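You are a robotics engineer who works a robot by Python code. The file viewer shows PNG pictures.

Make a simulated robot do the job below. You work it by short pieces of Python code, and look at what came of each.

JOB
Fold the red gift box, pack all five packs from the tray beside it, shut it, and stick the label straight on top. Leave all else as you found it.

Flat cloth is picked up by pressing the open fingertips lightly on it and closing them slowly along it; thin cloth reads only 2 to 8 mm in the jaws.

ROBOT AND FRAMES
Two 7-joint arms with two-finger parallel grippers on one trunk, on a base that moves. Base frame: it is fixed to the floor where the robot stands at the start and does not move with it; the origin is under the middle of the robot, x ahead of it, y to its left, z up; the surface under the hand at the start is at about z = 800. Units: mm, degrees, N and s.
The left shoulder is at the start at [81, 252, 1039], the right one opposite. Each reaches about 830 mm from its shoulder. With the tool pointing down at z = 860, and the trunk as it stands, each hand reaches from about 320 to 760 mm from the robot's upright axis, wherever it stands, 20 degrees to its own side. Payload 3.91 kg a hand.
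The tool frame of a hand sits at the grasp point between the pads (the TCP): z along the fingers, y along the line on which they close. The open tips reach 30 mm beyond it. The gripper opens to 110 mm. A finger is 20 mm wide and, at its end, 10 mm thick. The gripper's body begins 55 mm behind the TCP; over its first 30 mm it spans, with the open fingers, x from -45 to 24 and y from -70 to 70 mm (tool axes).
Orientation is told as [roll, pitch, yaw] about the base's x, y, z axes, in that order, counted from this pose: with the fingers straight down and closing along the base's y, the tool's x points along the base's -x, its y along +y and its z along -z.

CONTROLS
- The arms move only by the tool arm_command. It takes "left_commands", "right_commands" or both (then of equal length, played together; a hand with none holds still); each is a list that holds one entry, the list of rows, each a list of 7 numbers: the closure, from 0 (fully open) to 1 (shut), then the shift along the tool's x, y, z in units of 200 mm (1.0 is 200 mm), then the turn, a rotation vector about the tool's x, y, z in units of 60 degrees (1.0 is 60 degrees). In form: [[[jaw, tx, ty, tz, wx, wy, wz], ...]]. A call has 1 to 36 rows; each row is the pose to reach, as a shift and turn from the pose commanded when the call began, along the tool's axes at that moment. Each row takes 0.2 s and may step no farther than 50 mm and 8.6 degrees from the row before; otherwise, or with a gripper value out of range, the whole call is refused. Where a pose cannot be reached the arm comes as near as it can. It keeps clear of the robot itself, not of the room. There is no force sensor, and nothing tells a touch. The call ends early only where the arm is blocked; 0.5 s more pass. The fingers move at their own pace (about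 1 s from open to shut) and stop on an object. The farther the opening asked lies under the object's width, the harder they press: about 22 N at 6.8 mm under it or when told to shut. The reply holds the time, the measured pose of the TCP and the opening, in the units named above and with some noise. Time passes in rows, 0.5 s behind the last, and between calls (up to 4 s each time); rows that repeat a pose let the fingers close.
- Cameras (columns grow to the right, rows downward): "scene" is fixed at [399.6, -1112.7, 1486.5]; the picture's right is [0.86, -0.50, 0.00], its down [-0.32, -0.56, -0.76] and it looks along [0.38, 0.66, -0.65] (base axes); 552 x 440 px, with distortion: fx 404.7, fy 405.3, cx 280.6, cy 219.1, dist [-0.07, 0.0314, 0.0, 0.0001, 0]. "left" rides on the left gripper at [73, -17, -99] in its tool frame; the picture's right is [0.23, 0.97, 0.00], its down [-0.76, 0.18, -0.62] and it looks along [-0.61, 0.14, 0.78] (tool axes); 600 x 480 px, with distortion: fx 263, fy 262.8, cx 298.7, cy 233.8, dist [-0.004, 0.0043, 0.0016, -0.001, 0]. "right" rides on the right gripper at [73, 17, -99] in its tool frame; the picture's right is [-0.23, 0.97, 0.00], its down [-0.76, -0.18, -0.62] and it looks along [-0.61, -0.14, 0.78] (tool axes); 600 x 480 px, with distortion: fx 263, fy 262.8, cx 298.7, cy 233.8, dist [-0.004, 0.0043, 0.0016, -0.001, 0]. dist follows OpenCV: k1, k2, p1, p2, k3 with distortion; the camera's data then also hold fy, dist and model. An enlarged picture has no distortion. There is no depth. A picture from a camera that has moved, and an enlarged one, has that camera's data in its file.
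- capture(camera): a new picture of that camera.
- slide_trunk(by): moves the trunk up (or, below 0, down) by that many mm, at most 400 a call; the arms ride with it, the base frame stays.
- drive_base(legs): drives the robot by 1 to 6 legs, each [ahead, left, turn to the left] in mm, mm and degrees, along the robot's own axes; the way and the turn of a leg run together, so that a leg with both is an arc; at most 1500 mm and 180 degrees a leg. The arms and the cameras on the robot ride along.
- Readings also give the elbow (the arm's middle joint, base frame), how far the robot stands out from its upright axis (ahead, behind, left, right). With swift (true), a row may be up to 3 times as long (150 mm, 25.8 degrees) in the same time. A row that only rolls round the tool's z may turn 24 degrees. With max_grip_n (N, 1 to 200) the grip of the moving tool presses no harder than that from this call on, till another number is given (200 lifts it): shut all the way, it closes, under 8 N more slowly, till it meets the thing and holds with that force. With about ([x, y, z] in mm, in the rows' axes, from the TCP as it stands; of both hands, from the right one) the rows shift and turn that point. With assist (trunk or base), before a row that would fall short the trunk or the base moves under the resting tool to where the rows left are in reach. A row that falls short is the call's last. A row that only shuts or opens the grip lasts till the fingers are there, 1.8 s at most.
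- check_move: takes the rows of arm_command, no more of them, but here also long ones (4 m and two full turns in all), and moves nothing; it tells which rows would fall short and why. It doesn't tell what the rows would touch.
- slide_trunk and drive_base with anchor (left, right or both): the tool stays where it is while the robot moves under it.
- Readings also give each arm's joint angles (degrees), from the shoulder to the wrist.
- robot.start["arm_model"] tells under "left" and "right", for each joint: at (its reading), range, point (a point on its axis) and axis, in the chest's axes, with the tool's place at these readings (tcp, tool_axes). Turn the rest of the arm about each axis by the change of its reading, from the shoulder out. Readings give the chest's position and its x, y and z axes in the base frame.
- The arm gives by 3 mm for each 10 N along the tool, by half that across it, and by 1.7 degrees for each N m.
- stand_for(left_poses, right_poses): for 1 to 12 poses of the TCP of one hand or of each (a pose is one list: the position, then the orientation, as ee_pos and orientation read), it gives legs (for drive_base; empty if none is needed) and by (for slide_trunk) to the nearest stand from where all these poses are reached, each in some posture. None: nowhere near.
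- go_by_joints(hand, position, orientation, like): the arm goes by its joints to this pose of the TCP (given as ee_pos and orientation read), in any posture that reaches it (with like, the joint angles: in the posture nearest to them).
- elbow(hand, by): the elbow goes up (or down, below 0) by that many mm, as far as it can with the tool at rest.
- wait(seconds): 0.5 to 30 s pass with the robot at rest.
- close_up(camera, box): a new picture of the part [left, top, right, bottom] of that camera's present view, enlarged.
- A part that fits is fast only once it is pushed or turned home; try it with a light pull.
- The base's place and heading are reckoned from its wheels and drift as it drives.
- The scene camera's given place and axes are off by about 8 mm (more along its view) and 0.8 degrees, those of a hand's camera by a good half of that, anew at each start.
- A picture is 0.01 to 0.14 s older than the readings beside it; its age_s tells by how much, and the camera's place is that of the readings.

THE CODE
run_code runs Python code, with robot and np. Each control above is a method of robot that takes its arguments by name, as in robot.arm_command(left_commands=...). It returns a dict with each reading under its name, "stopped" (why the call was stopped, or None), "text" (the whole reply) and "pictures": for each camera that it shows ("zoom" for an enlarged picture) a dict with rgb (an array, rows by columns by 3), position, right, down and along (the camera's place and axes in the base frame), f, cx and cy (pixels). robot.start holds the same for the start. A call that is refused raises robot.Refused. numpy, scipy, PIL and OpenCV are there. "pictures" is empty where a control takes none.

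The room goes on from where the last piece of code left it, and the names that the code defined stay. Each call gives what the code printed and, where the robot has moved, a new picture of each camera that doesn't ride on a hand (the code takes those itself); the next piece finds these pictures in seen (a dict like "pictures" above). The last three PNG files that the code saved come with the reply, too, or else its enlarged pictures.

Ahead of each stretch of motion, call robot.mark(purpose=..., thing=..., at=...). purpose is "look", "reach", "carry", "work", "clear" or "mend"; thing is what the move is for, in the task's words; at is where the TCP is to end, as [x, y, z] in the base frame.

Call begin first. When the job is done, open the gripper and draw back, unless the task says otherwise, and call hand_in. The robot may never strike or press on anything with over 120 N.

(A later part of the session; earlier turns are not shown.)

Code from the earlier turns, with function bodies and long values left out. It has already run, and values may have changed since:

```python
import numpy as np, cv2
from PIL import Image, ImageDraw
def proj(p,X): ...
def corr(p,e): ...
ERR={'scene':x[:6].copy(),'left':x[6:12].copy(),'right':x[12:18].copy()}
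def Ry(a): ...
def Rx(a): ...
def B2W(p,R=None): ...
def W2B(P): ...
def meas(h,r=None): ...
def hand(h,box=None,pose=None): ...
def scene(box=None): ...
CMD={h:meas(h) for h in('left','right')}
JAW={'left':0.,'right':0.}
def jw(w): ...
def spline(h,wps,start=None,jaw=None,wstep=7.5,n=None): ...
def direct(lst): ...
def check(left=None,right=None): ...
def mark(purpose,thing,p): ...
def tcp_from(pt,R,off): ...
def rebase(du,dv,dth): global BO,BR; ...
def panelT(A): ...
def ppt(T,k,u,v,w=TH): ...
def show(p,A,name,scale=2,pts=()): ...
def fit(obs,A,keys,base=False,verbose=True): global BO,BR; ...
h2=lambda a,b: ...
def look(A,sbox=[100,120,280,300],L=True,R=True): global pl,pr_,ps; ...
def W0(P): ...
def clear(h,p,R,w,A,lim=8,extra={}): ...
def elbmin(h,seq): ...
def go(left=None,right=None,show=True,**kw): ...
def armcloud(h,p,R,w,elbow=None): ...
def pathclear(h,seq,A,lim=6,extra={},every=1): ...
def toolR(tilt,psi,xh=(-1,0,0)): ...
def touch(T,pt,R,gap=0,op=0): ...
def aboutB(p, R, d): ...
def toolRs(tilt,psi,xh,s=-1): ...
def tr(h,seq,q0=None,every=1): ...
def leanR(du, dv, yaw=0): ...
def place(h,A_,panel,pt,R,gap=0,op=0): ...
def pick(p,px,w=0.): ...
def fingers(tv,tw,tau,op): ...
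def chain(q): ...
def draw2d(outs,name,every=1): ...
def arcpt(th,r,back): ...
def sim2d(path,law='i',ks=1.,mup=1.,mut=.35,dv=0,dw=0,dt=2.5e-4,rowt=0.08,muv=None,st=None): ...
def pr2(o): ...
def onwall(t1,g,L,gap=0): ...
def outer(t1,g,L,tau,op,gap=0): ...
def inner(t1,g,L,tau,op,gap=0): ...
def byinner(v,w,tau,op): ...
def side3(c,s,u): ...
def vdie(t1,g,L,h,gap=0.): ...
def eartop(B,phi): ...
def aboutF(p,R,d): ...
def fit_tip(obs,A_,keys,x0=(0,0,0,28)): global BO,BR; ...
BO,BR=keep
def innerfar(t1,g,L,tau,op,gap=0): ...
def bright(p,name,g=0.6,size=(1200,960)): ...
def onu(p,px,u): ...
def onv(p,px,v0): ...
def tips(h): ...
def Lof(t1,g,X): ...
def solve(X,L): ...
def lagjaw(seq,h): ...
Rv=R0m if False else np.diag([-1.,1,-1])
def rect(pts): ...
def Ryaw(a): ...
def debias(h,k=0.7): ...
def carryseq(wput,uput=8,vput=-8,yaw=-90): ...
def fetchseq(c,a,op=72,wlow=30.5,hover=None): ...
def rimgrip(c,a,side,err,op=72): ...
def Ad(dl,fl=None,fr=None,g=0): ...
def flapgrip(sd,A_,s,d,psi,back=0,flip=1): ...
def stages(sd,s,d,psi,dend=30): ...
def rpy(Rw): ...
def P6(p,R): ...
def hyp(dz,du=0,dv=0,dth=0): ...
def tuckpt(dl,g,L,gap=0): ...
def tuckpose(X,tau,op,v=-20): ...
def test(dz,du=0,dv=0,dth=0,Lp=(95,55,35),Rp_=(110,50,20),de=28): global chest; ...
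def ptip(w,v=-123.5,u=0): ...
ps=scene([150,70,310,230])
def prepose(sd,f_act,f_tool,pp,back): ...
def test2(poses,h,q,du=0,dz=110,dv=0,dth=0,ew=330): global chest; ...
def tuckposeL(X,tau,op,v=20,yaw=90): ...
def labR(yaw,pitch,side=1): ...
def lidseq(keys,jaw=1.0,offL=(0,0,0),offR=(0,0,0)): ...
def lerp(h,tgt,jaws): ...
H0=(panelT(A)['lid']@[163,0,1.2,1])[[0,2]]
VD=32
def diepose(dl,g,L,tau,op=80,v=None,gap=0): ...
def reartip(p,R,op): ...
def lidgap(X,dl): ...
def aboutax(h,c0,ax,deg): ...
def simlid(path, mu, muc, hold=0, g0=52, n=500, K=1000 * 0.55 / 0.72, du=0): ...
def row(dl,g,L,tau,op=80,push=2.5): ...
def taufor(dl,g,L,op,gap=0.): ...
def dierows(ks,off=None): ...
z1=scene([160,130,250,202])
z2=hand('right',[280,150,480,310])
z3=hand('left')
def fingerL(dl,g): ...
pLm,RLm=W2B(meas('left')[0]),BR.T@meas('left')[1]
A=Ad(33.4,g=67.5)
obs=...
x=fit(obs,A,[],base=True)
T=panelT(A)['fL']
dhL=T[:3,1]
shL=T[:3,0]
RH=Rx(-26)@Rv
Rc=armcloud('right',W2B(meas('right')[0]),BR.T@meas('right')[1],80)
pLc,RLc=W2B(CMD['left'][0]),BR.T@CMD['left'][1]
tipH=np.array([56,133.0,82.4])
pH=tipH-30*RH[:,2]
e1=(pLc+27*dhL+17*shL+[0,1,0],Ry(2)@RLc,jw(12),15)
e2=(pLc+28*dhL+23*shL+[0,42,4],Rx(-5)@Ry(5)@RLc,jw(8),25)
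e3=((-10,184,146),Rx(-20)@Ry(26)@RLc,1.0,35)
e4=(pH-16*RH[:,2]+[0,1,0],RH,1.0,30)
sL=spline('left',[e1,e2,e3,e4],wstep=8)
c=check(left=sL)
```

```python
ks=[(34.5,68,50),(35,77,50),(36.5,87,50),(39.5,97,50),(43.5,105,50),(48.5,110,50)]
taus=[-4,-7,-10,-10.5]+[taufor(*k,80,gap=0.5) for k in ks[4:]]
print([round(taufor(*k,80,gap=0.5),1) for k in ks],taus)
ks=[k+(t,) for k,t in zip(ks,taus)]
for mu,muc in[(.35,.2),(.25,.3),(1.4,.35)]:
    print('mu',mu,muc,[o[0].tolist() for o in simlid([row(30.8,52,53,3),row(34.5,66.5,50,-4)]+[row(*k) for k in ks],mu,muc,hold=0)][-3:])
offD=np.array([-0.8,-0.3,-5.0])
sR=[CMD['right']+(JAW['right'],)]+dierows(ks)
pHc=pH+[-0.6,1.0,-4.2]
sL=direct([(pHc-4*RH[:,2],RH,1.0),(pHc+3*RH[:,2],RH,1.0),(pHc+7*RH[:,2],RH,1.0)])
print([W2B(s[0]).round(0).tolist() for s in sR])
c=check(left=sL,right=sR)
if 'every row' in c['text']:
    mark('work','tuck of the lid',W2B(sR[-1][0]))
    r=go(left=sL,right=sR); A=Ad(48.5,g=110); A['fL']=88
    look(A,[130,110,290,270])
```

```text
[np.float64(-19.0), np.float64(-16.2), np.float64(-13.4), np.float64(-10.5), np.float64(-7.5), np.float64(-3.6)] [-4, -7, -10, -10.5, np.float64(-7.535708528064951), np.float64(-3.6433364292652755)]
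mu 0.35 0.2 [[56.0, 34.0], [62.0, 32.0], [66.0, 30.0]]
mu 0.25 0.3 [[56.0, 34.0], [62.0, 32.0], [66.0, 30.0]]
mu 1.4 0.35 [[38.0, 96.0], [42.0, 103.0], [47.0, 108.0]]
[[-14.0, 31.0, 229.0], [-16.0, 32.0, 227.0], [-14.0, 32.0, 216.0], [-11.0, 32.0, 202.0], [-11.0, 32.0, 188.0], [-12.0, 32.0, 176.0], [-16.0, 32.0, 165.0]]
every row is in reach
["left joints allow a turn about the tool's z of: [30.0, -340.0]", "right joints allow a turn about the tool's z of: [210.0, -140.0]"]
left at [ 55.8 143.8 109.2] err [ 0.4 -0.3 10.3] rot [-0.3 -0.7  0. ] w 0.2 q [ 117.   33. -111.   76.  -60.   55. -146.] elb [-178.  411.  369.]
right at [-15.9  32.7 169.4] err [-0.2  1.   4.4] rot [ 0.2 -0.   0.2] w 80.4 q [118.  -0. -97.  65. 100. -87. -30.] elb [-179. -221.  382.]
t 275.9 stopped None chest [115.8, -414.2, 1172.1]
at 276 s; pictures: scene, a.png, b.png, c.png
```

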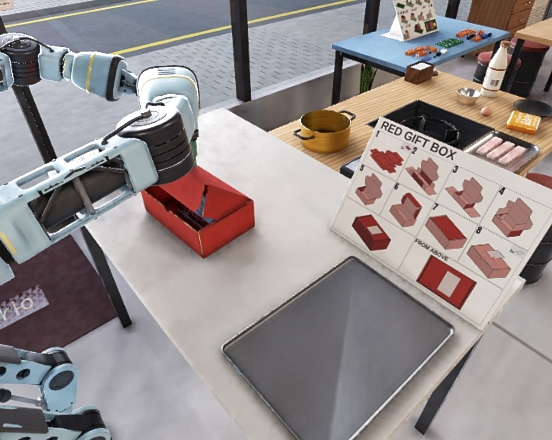

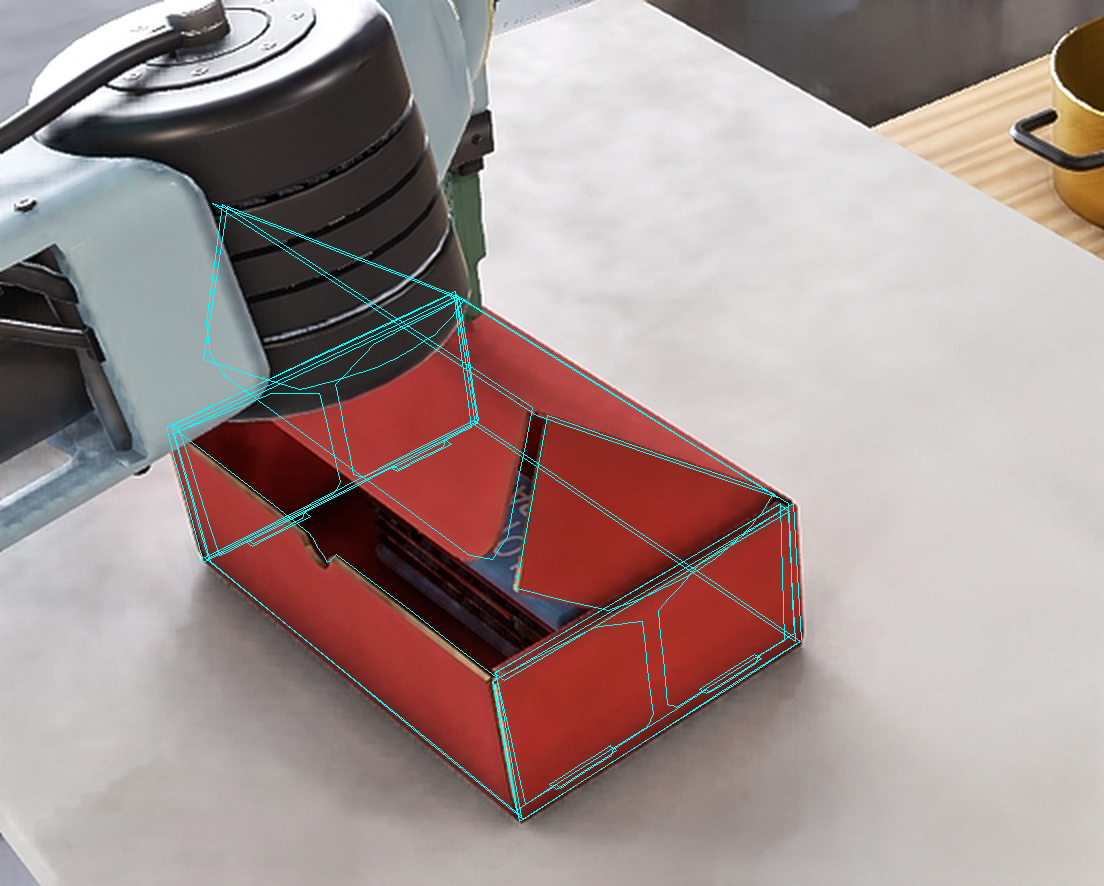

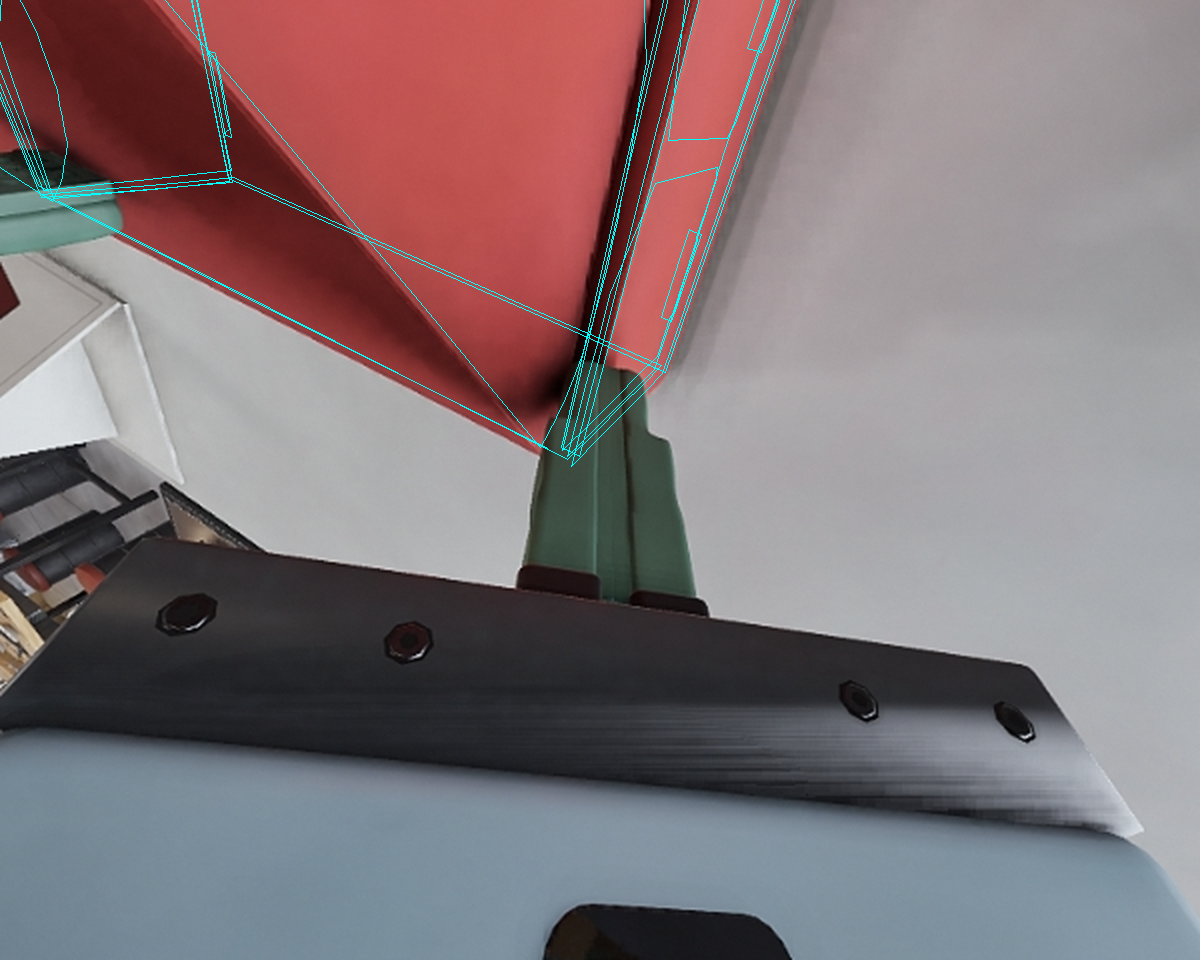

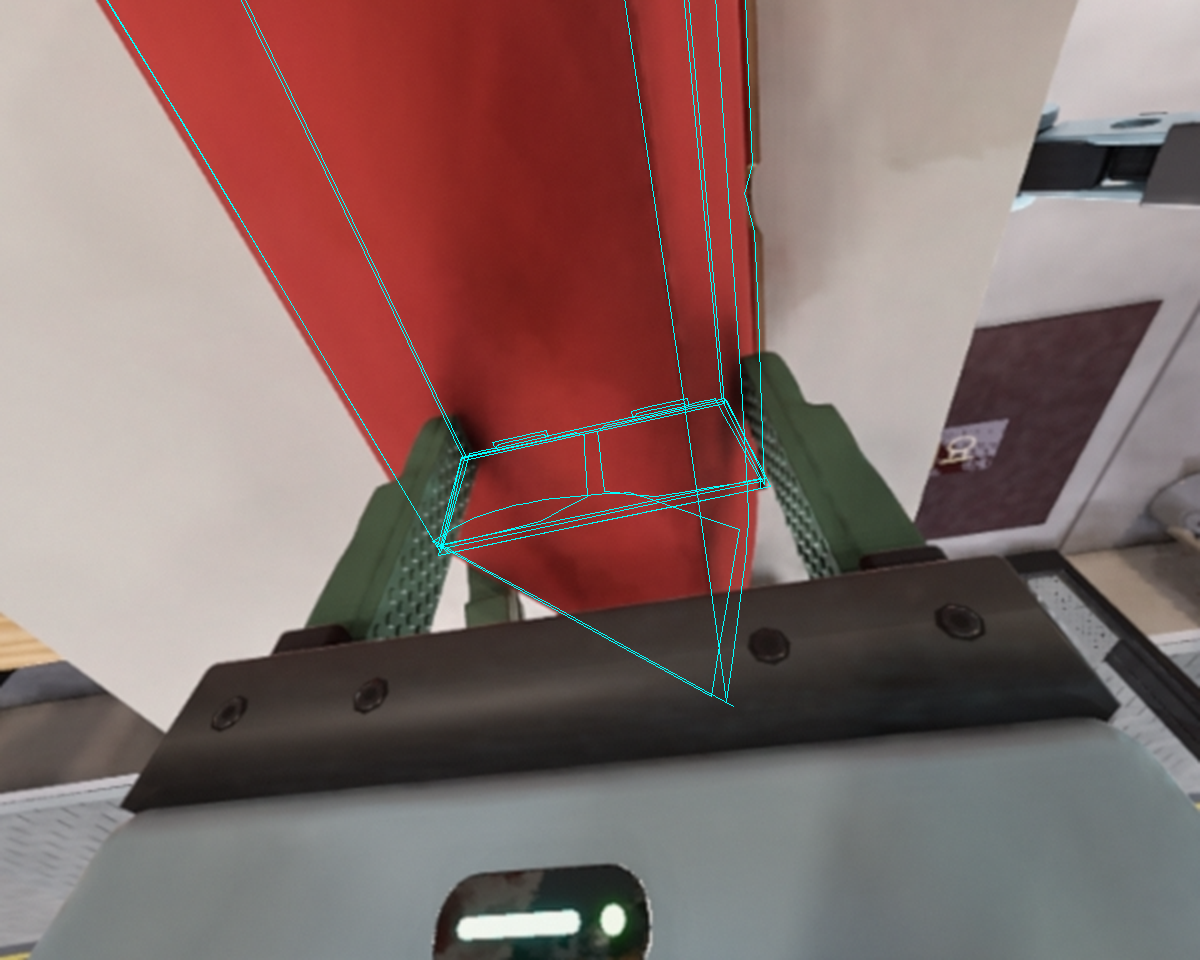

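```python
ks=[(dl,g,50,taufor(dl,g,50,80,gap=0.3)) for dl,g in[(53.5,110),(58.5,109.5),(63.5,109),(68.5,108.5)]]
print(ks); offD=np.array([0.2,-0.8,-4.4]); sR=dierows(ks)
Lc=armcloud('left',W2B(meas('left')[0]),BR.T@meas('left')[1],0)
print(clear('right',W2B(sR[-1][0])-offD,BR.T@sR[-1][1],80,Ad(68.5,g=108.5),25,{'Lh':Lc}), tuckpt(68.5,108.5,75))
c=check(right=sR)
if 'every row' in c['text']:
    mark('work','lid, its tuck into the box',W2B(sR[-1][0]))
    r=go(right=sR); A=Ad(68.5,g=108.5); A['fL']=A['fR']=88.5
    look(A,[130,130,270,270],L=False)
```

```text
[(53.5, 110, 50, np.float64(1.1754665209086141)), (58.5, 109.5, 50, np.float64(6.300071146572137)), (63.5, 109, 50, np.float64(11.42159984999126)), (68.5, 108.5, 50, np.float64(16.540028649634507))]
{'tip/F': 5.4, 'tip/tuck': 0.6, 'tip/lid': 1.1, 'fing/lid': 16.7, 'fing/tuck': 8.5} [-71.49  66.5 ]
every row is in reach
["right joints allow a turn about the tool's z of: [210.0, -160.0]"]
left at [ 55.8 143.7 109.2] err [ 0.4 -0.3 10.3] rot [-0.3 -0.7  0. ] w 0.2 q [ 117.   33. -111.   76.  -60.   55. -146.] elb [-172.  410.  366.]
right at [-40.9  31.  130.6] err [-0.7 -0.2  3.4] rot [ 0.2 -0.5  0.4] w 80.9 q [ 120.    6. -106.   90.   79.  -72.   -6.] elb [-183. -257.  390.]
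t 277.3 stopped None chest [116.1, -414.1, 1171.9]
at 277 s; pictures: scene, a.png, c.png
```

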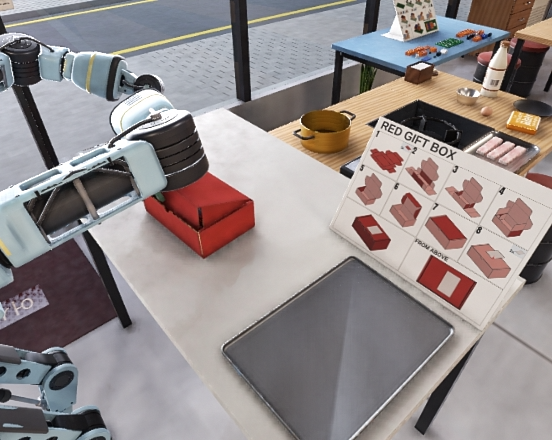

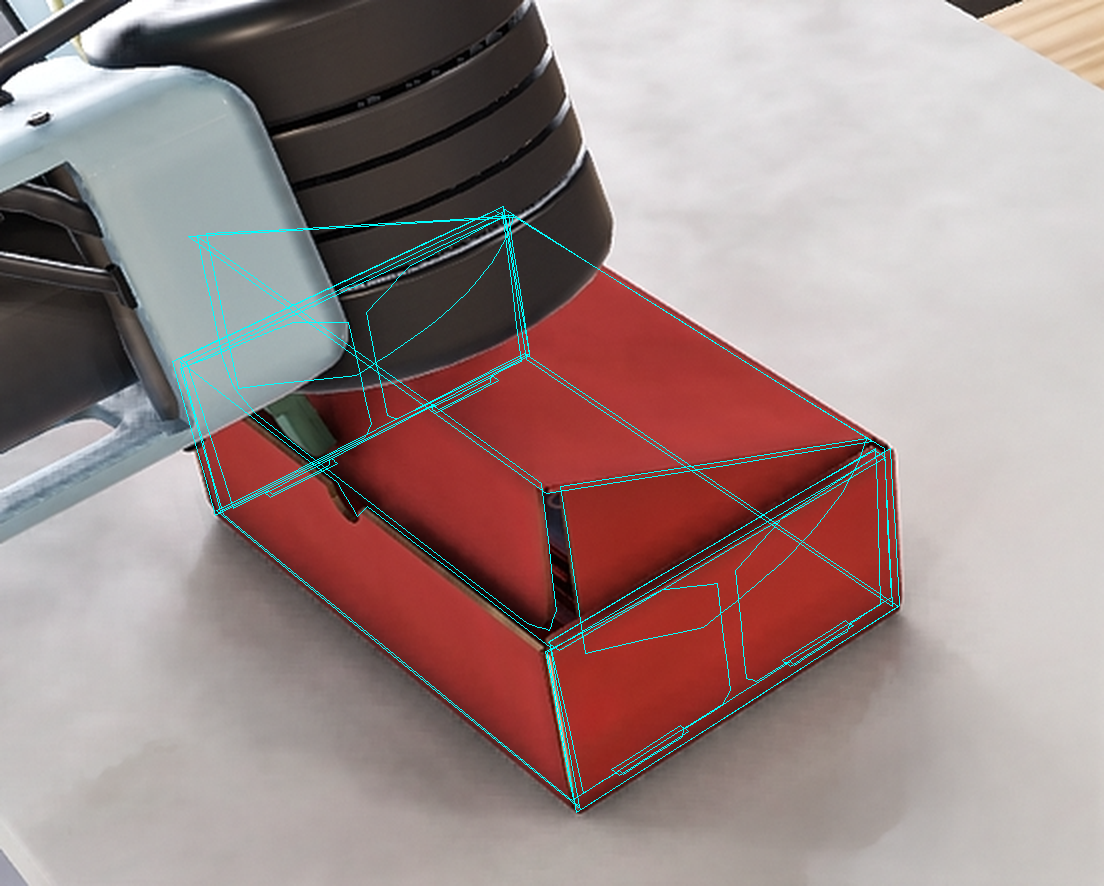

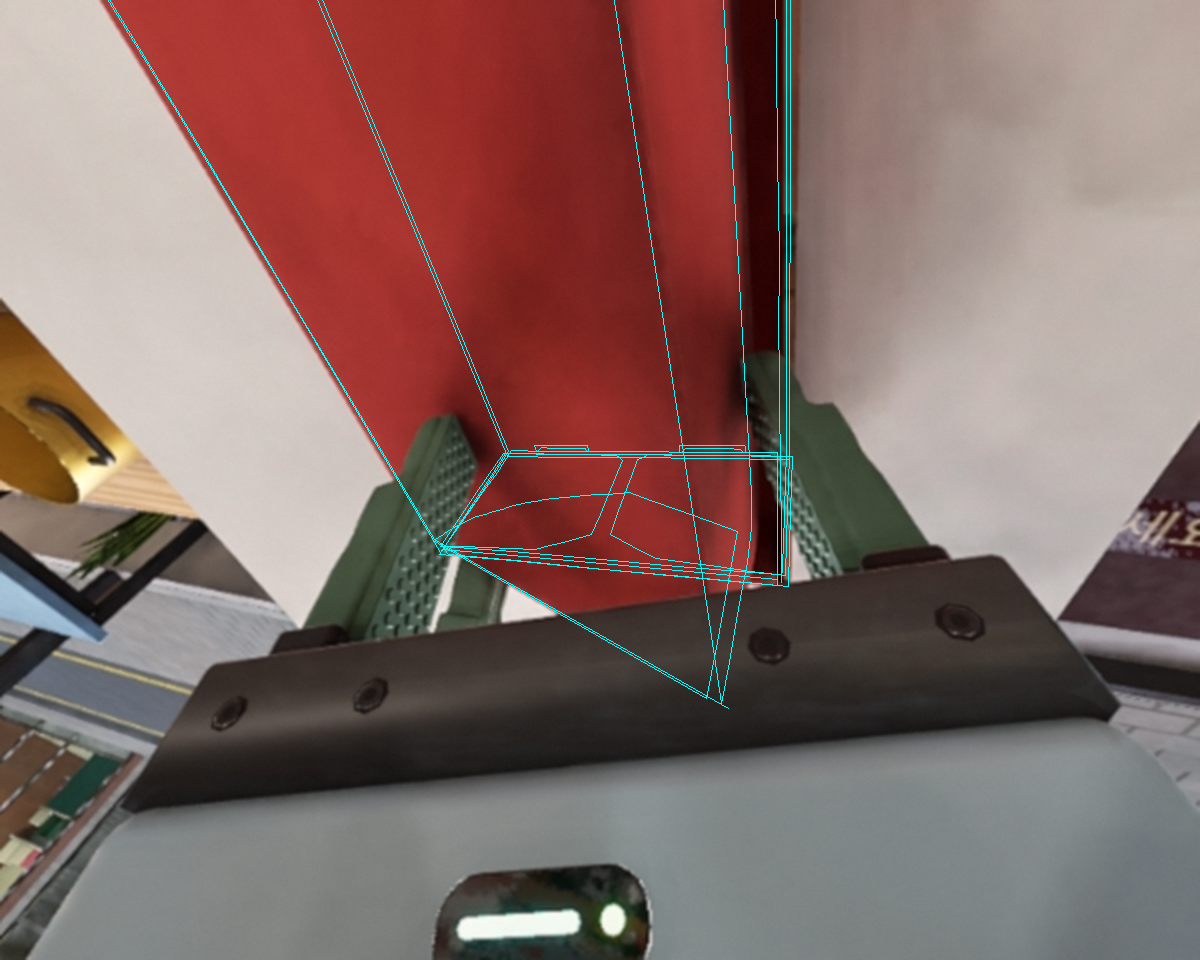

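```python
print(tips('right'))
def rearpose(X,tau,op=80,v=None):
    R=Ry(-tau)@Ryaw(90); s=np.sign(R[0,1]); return tcp_from((X[0],VD if v is None else v,X[1]),R,(0,s*op/2,30)),R,jw(op)
wp=[((-3,112.5),14,3.6),((-12,109),11,4.6),((-17,101),8,6),((-20,92),5,7),((-22,83.3),3,7.5)]
sR=[]
for X,tau,d in wp:
    p,R,j=rearpose(X,tau); sR.append(B2W(p+[0.3,-0.3,-d],R)+(j,))
c=check(right=sR)
if 'every row' in c['text']:
    mark('work','lid, pressed shut',W2B(sR[-1][0]))
    r=go(right=sR); A=Ad(90,g=90); print(tips('right'))
    look(A,[130,130,270,270])
```

```text
[array([-70.8,  30.9,  90.1]), array([  6.5,  31.4, 113.7])]
every row is in reach
["right joints allow a turn about the tool's z of: [180.0, -150.0]"]
left at [ 55.9 143.4 109.3] err [ 0.5 -0.7 10.4] rot [-0.4 -0.6 -0.1] w 0.2 q [ 117.   33. -111.   76.  -60.   55. -146.] elb [-172.  410.  366.]
right at [-61.2  32.2 106.6] err [2.  0.5 2.9] rot [ 0.4 -1.1  0.2] w 79.4 q [ 115.    5. -103.   84.   88.  -76.  -14.] elb [-181. -252.  366.]
t 278.6 stopped None chest [116.3, -414.1, 1171.9]
[array([-98.7,  32.3,  73.8]), array([-19.5,  32.6,  79.5])]
at 279 s; pictures: scene, a.png, b.png, c.png
```

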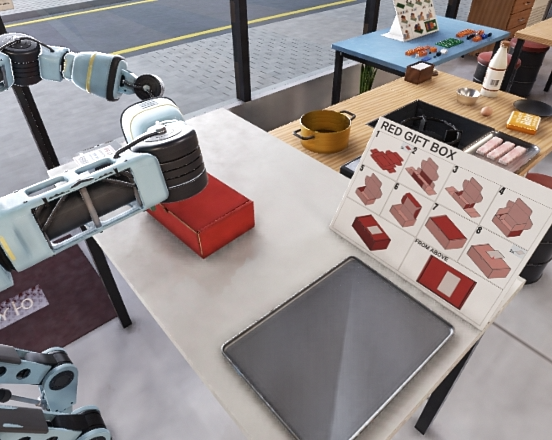

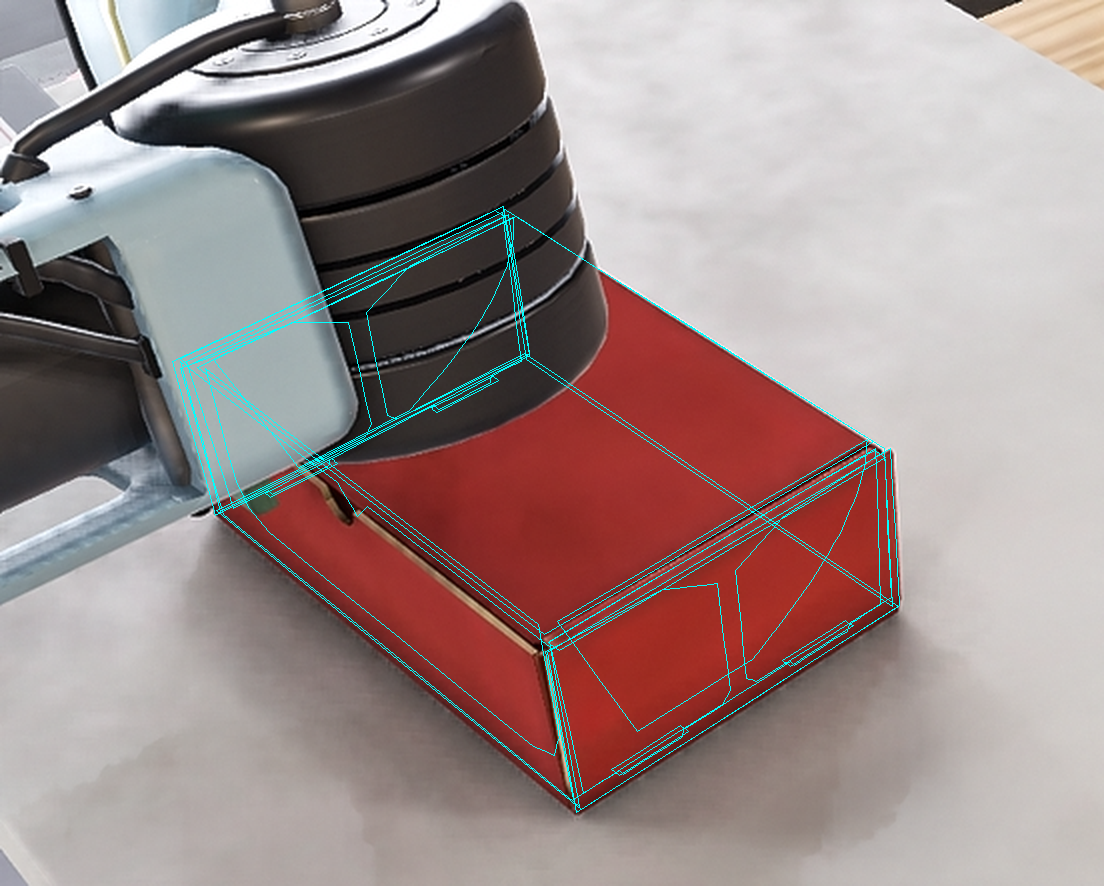

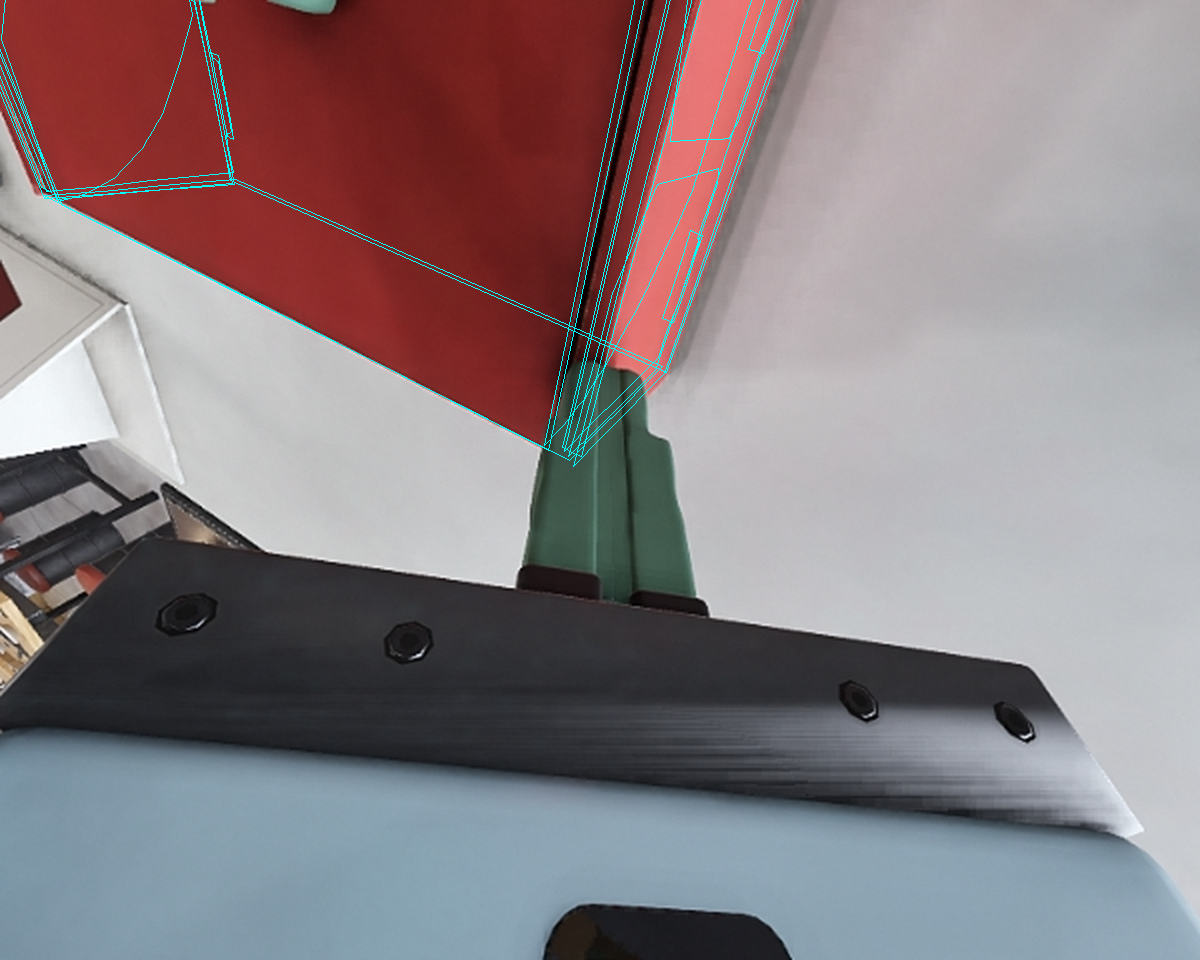

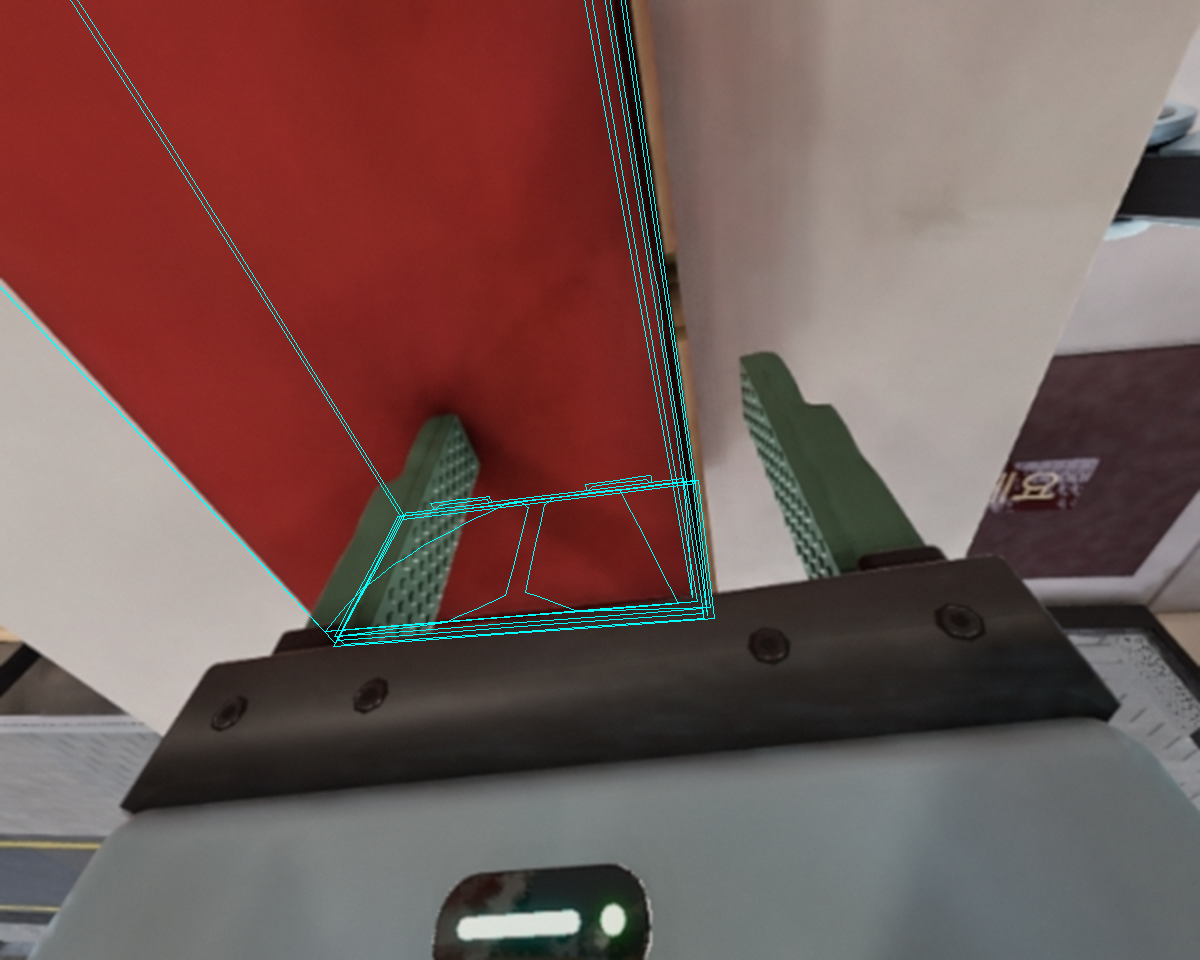

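```python
pc=W2B(CMD['right'][0])
pW=np.array([10,-95,205.])
sR=spline('right',[(pc+[0,0,16],BR.T@CMD['right'][1],jw(80),12),((-52,20,165),Ryaw(90),jw(70),35),(pW,Rx(10)@Ryaw(90),jw(50),45)])
print(len(sR)); c=check(right=sR)
if 'every row' in c['text']:
    mark('clear','lid of the box',pW)
    r=go(right=sR)
    look(A,[130,130,270,270])
```

```text
8
every row is in reach
["right joints allow a turn about the tool's z of: [230.0, -130.0]"]
left at [ 55.9 143.4 109.3] err [ 0.5 -0.7 10.4] rot [-0.4 -0.6 -0.1] w 0.2 q [ 118.   33. -112.   76.  -59.   54. -146.] elb [-174.  414.  372.]
right at [ 10.5 -96.2 208.2] err [ 0.5 -1.2  3.2] rot [ 0.1 -0.4  0.4] w 50.4 q [120.  23. -93.  78. 101. -82. -39.] elb [-202. -352.  393.]
t 280.6 stopped None chest [116.2, -414.4, 1172.6]
at 281 s; pictures: scene, a.png, b.png, c.png
```

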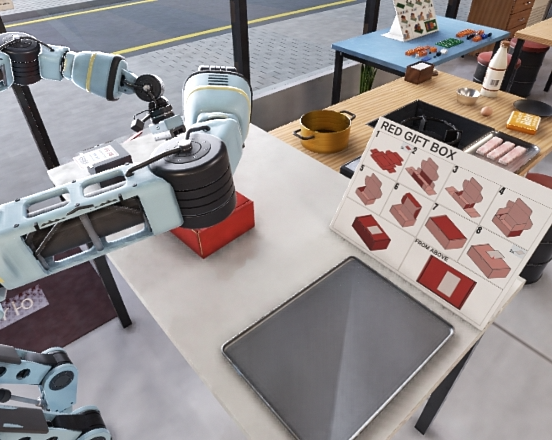

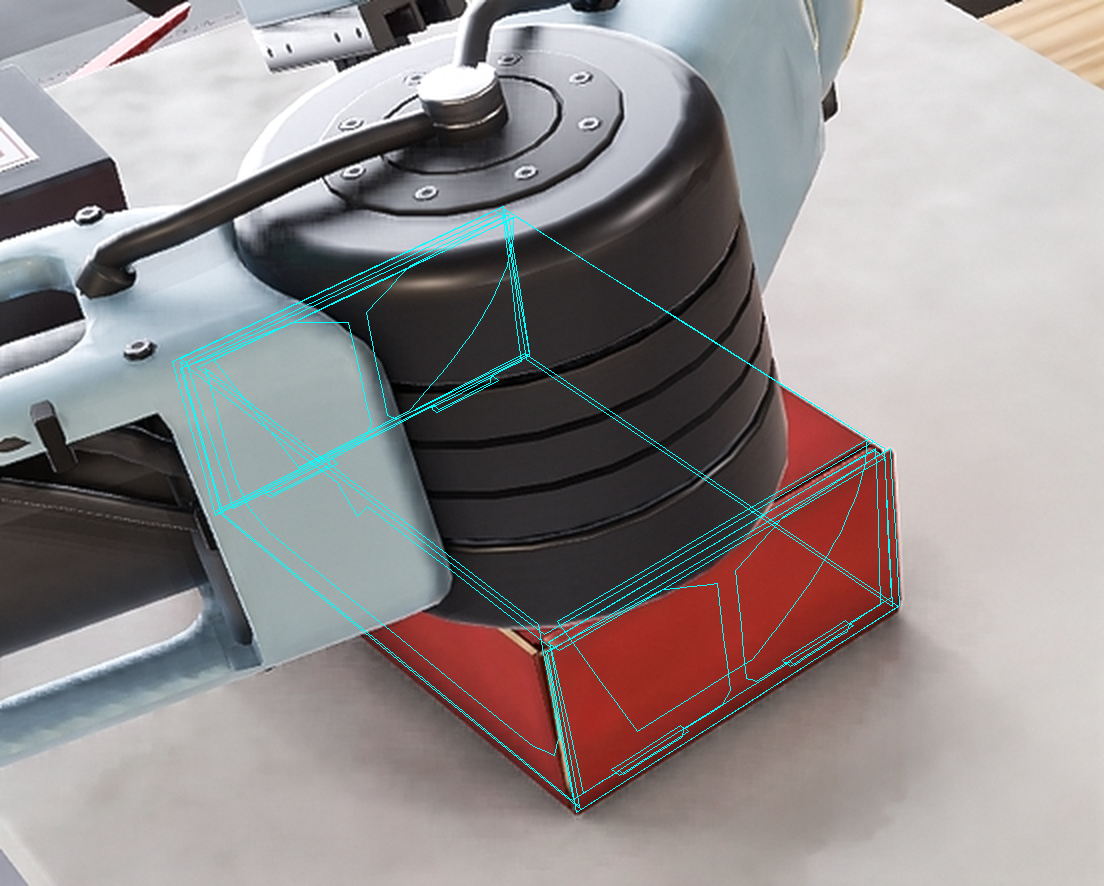

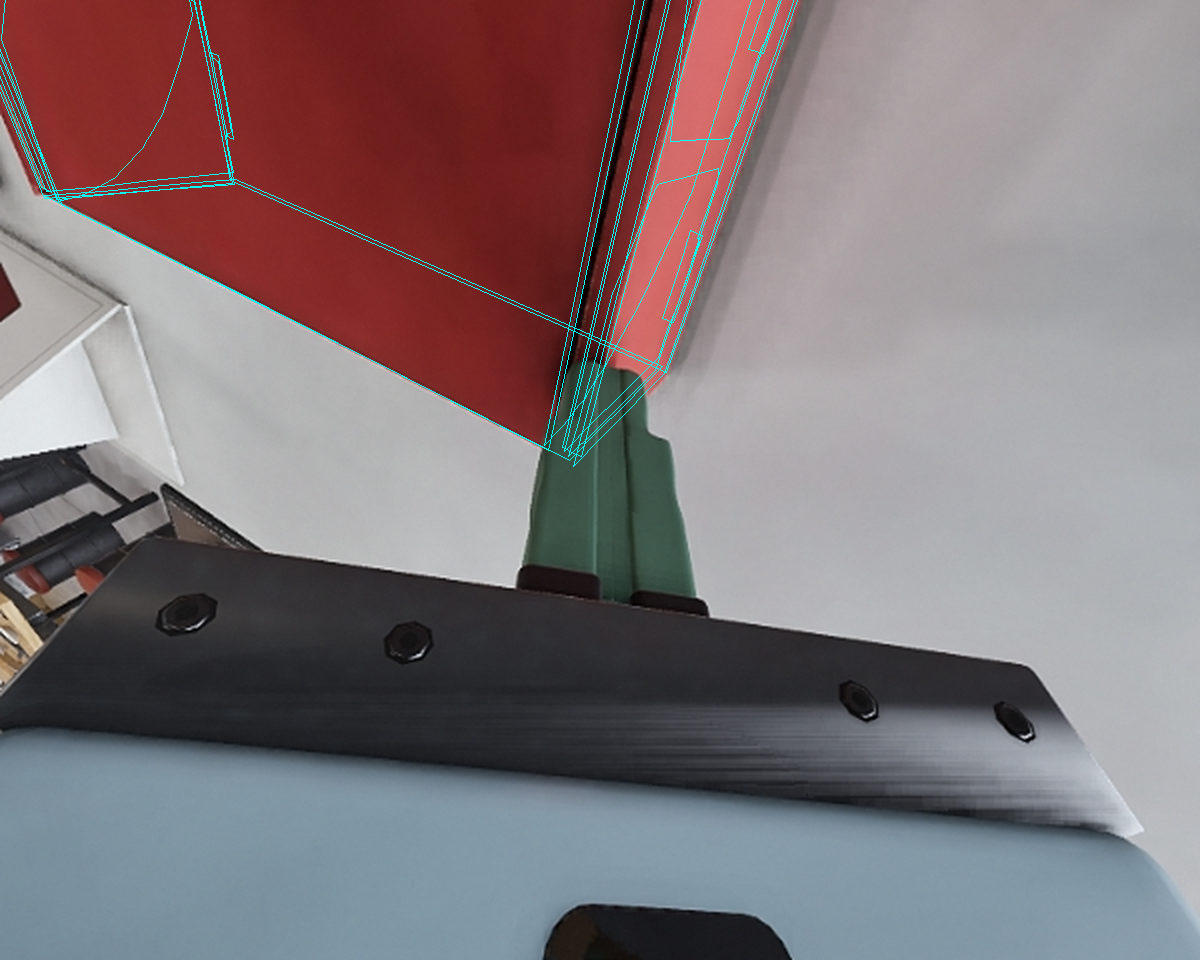

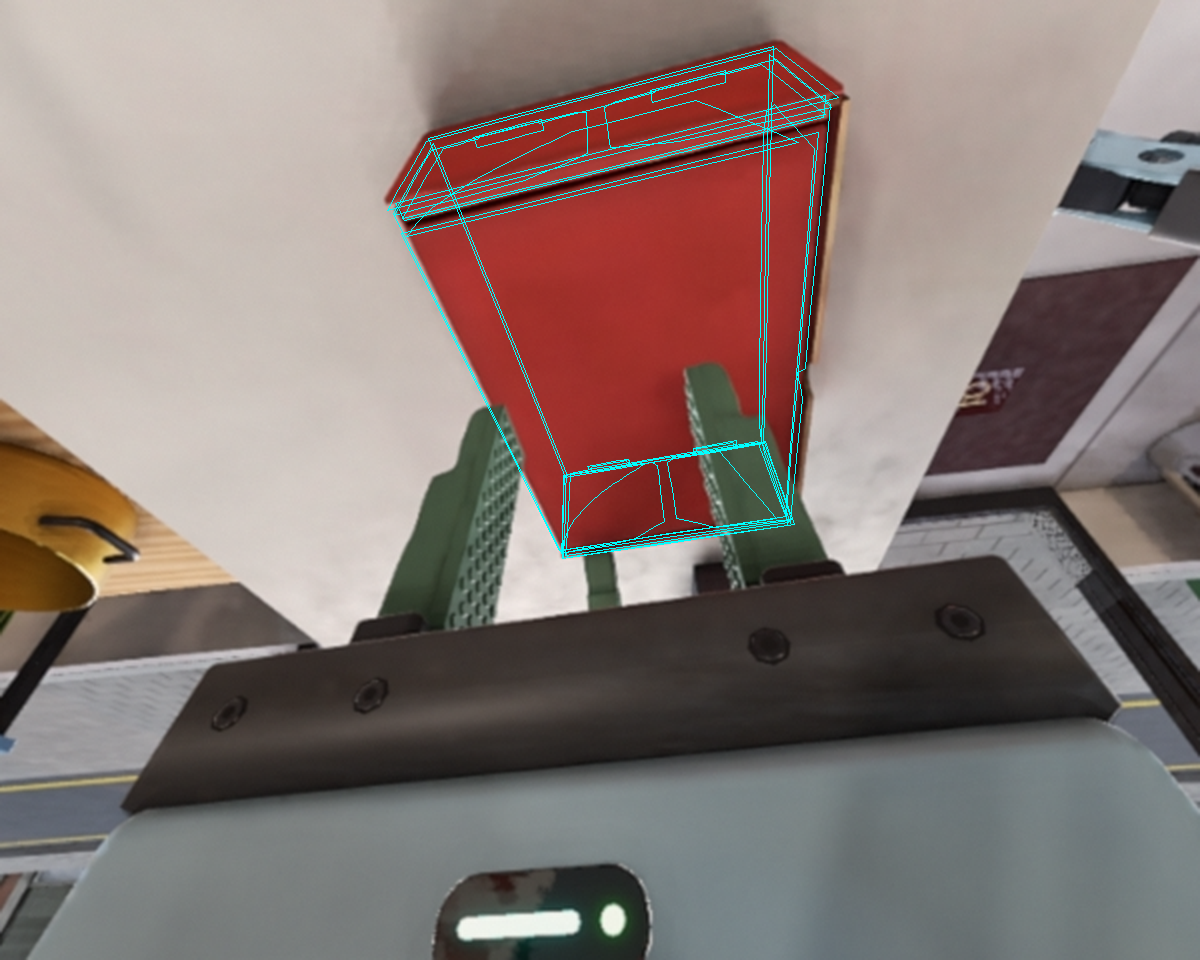

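```python
import os
fs=sorted(os.listdir('.')); print(len(fs),fs[-40:])
z1=hand('right',[350,10,450,90]); show(z1,A,'a.png')
z2=scene([60,130,140,194]); show(z2,None,'b.png')
z3=scene([175,205,235,265]); show(z3,A,'c.png')
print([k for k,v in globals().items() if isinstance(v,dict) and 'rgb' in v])
```

```text
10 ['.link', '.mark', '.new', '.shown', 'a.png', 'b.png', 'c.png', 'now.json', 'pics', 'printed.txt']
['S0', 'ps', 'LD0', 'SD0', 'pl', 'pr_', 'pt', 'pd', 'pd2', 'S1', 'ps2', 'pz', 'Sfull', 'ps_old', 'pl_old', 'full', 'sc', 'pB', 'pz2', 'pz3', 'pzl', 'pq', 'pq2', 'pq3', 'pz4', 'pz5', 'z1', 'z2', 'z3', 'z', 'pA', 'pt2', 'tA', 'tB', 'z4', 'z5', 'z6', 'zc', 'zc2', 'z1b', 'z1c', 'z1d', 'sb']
at 281 s; pictures: a.png, b.png, c.png
```

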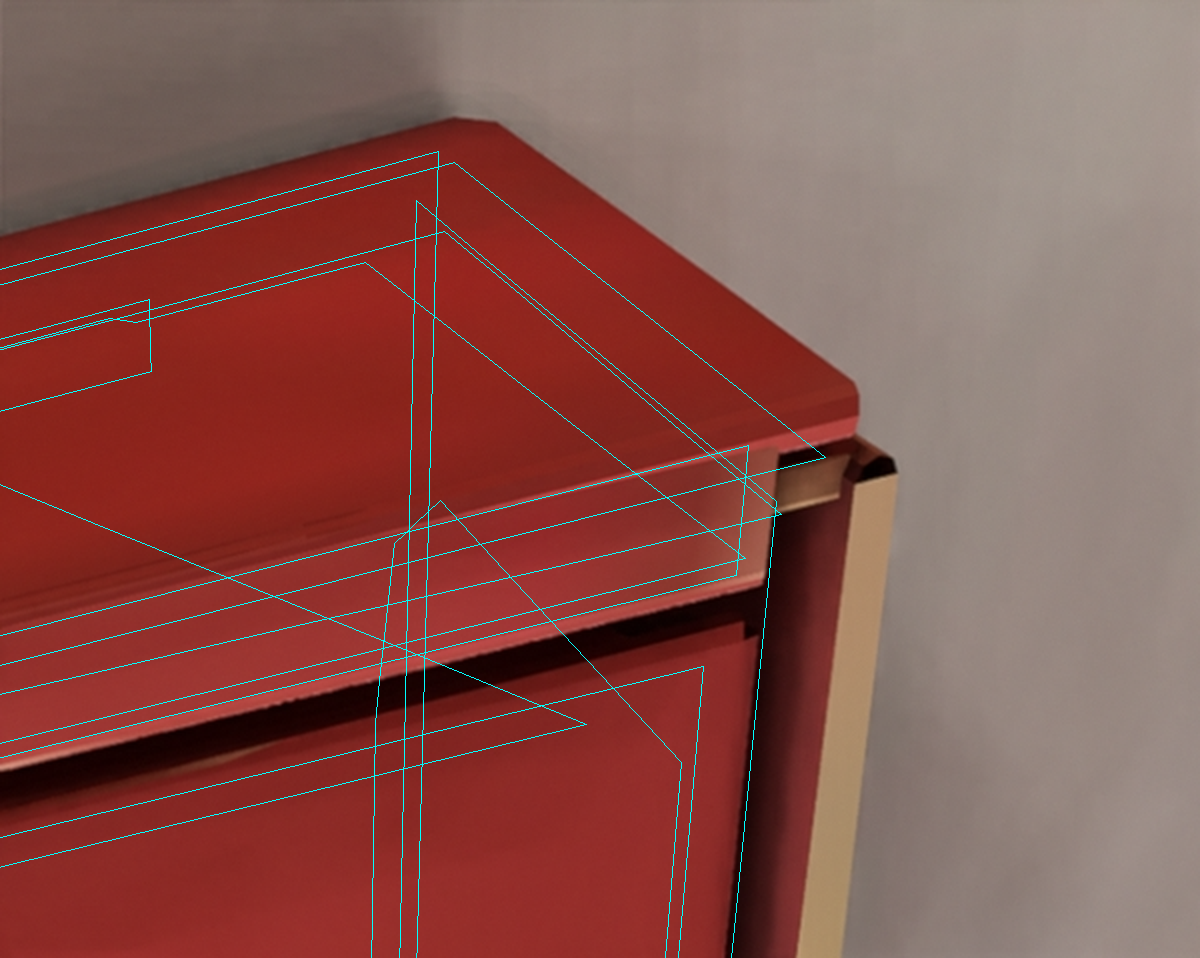

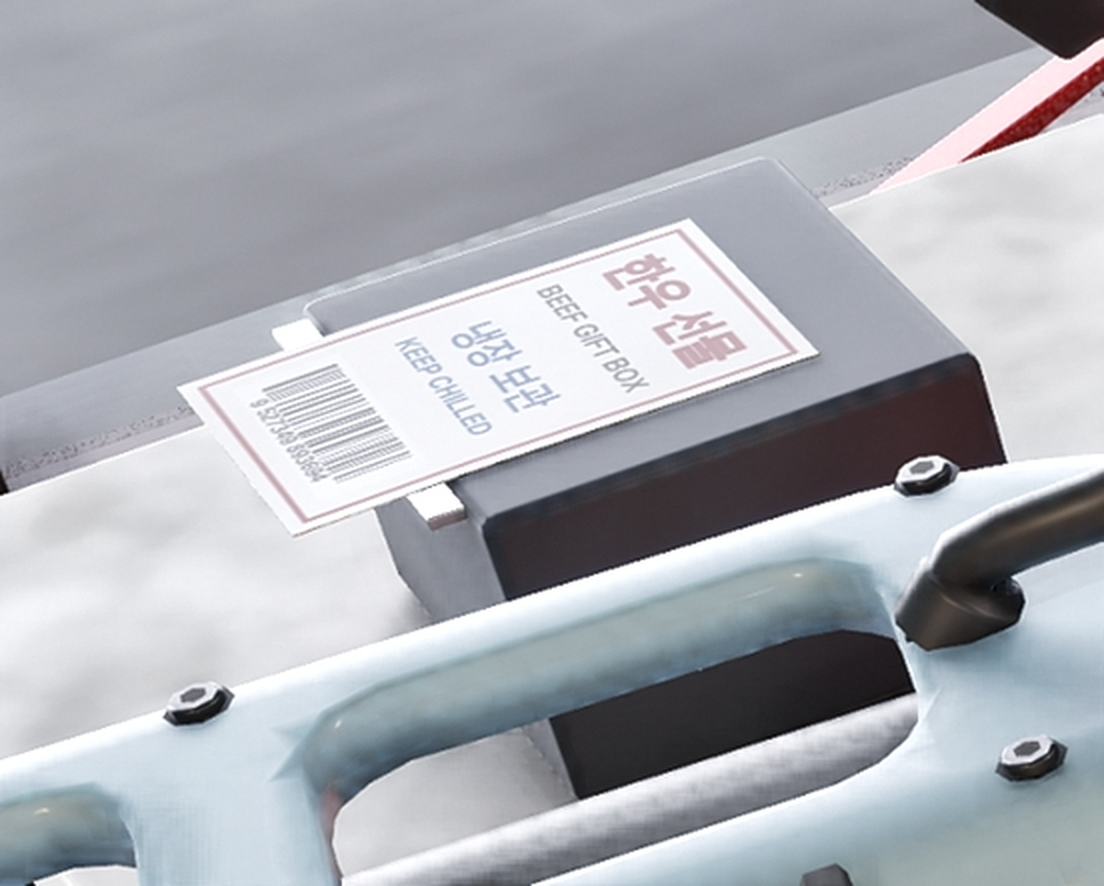

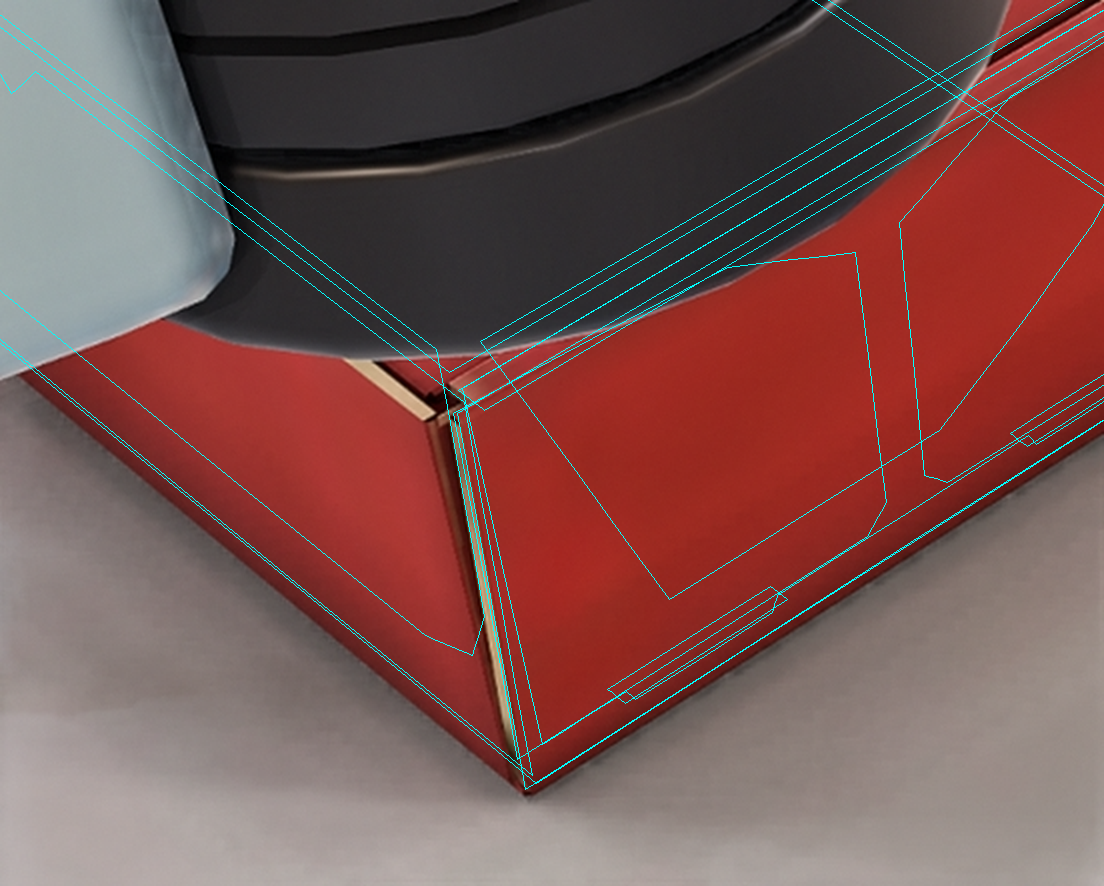

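```python
fs=sorted(os.listdir('pics'),key=lambda s:(int(s.split('_')[0]) if s.split('_')[0].isdigit() else -1,s))
import json
print([f for f in fs if f.endswith('left.json')][-14:])
def loadpic(n,h=None):
    j=json.load(open(f'pics/{n}.json')); j['rgb']=np.array(Image.open(f'pics/{n}.png').convert('RGB'))
    for k in('position','right','down','along'): j[k]=np.array(j[k],float)
    return j
cands=[f[:-5] for f in fs if f.endswith('left.json')]
for n in cands[-16:]:
    j=json.load(open(f'pics/{n}.json')); print(n,W2B(np.array(j['position'])).round(0),(BR.T@np.array(j['along'])).round(2))
print(j.keys())
```

```text
['654_left.json', '663_left.json', '689_left.json', '697_left.json', '702_left.json', '708_left.json', '717_left.json', '731_left.json', '737_left.json', '749_left.json', '756_left.json', '762_left.json', '773_left.json', '779_left.json']
561_left [-59. 188. 297.] [ 0.61  0.13 -0.78]
575_left [-61. 188. 296.] [ 0.61  0.13 -0.78]
654_left [-63. 190. 404.] [ 0.61  0.13 -0.78]
663_left [-61. 191. 404.] [ 0.61  0.13 -0.78]
689_left [ 35. 230. 263.] [ 0.54 -0.54 -0.65]
697_left [-18. 184. 267.] [ 0.71 -0.32 -0.63]
702_left [-75.  97. 237.] [ 0.89  0.15 -0.43]
708_left [-74.  99. 238.] [ 0.89  0.15 -0.43]
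717_left [-134.   93.  113.] [0.96 0.18 0.2 ]
731_left [-135.  101.  112.] [0.97 0.13 0.19]
737_left [-134.  102.  113.] [0.97 0.13 0.2 ]
749_left [-156.  103.  111.] [0.98 0.13 0.17]
756_left [-18. 182. 225.] [ 0.61 -0.22 -0.76]
762_left [-19. 171. 204.] [ 0.62 -0.22 -0.76]
773_left [-19. 171. 204.] [ 0.61 -0.22 -0.76]
779_left [-18. 171. 204.] [ 0.62 -0.22 -0.76]
dict_keys(['position', 'right', 'down', 'along', 'f', 'cx', 'cy', 'fy', 'dist', 'model', 'age_s'])
at 281 s; pictures: none, as the robot has not moved
```

```python
pLab=corr(loadpic('663_left'),ERR['left']); pLab['position']=pLab['position']+BR@np.array([0.5,1.0,0])
im=pLab['rgb'][0:160,370:570]; Image.fromarray(im).resize((1200,960),Image.BICUBIC).save('a.png')
p2=corr(loadpic('575_left'),ERR['left']); show(p2,None,'b.png')
```

```text
at 281 s; pictures: a.png, b.png
```

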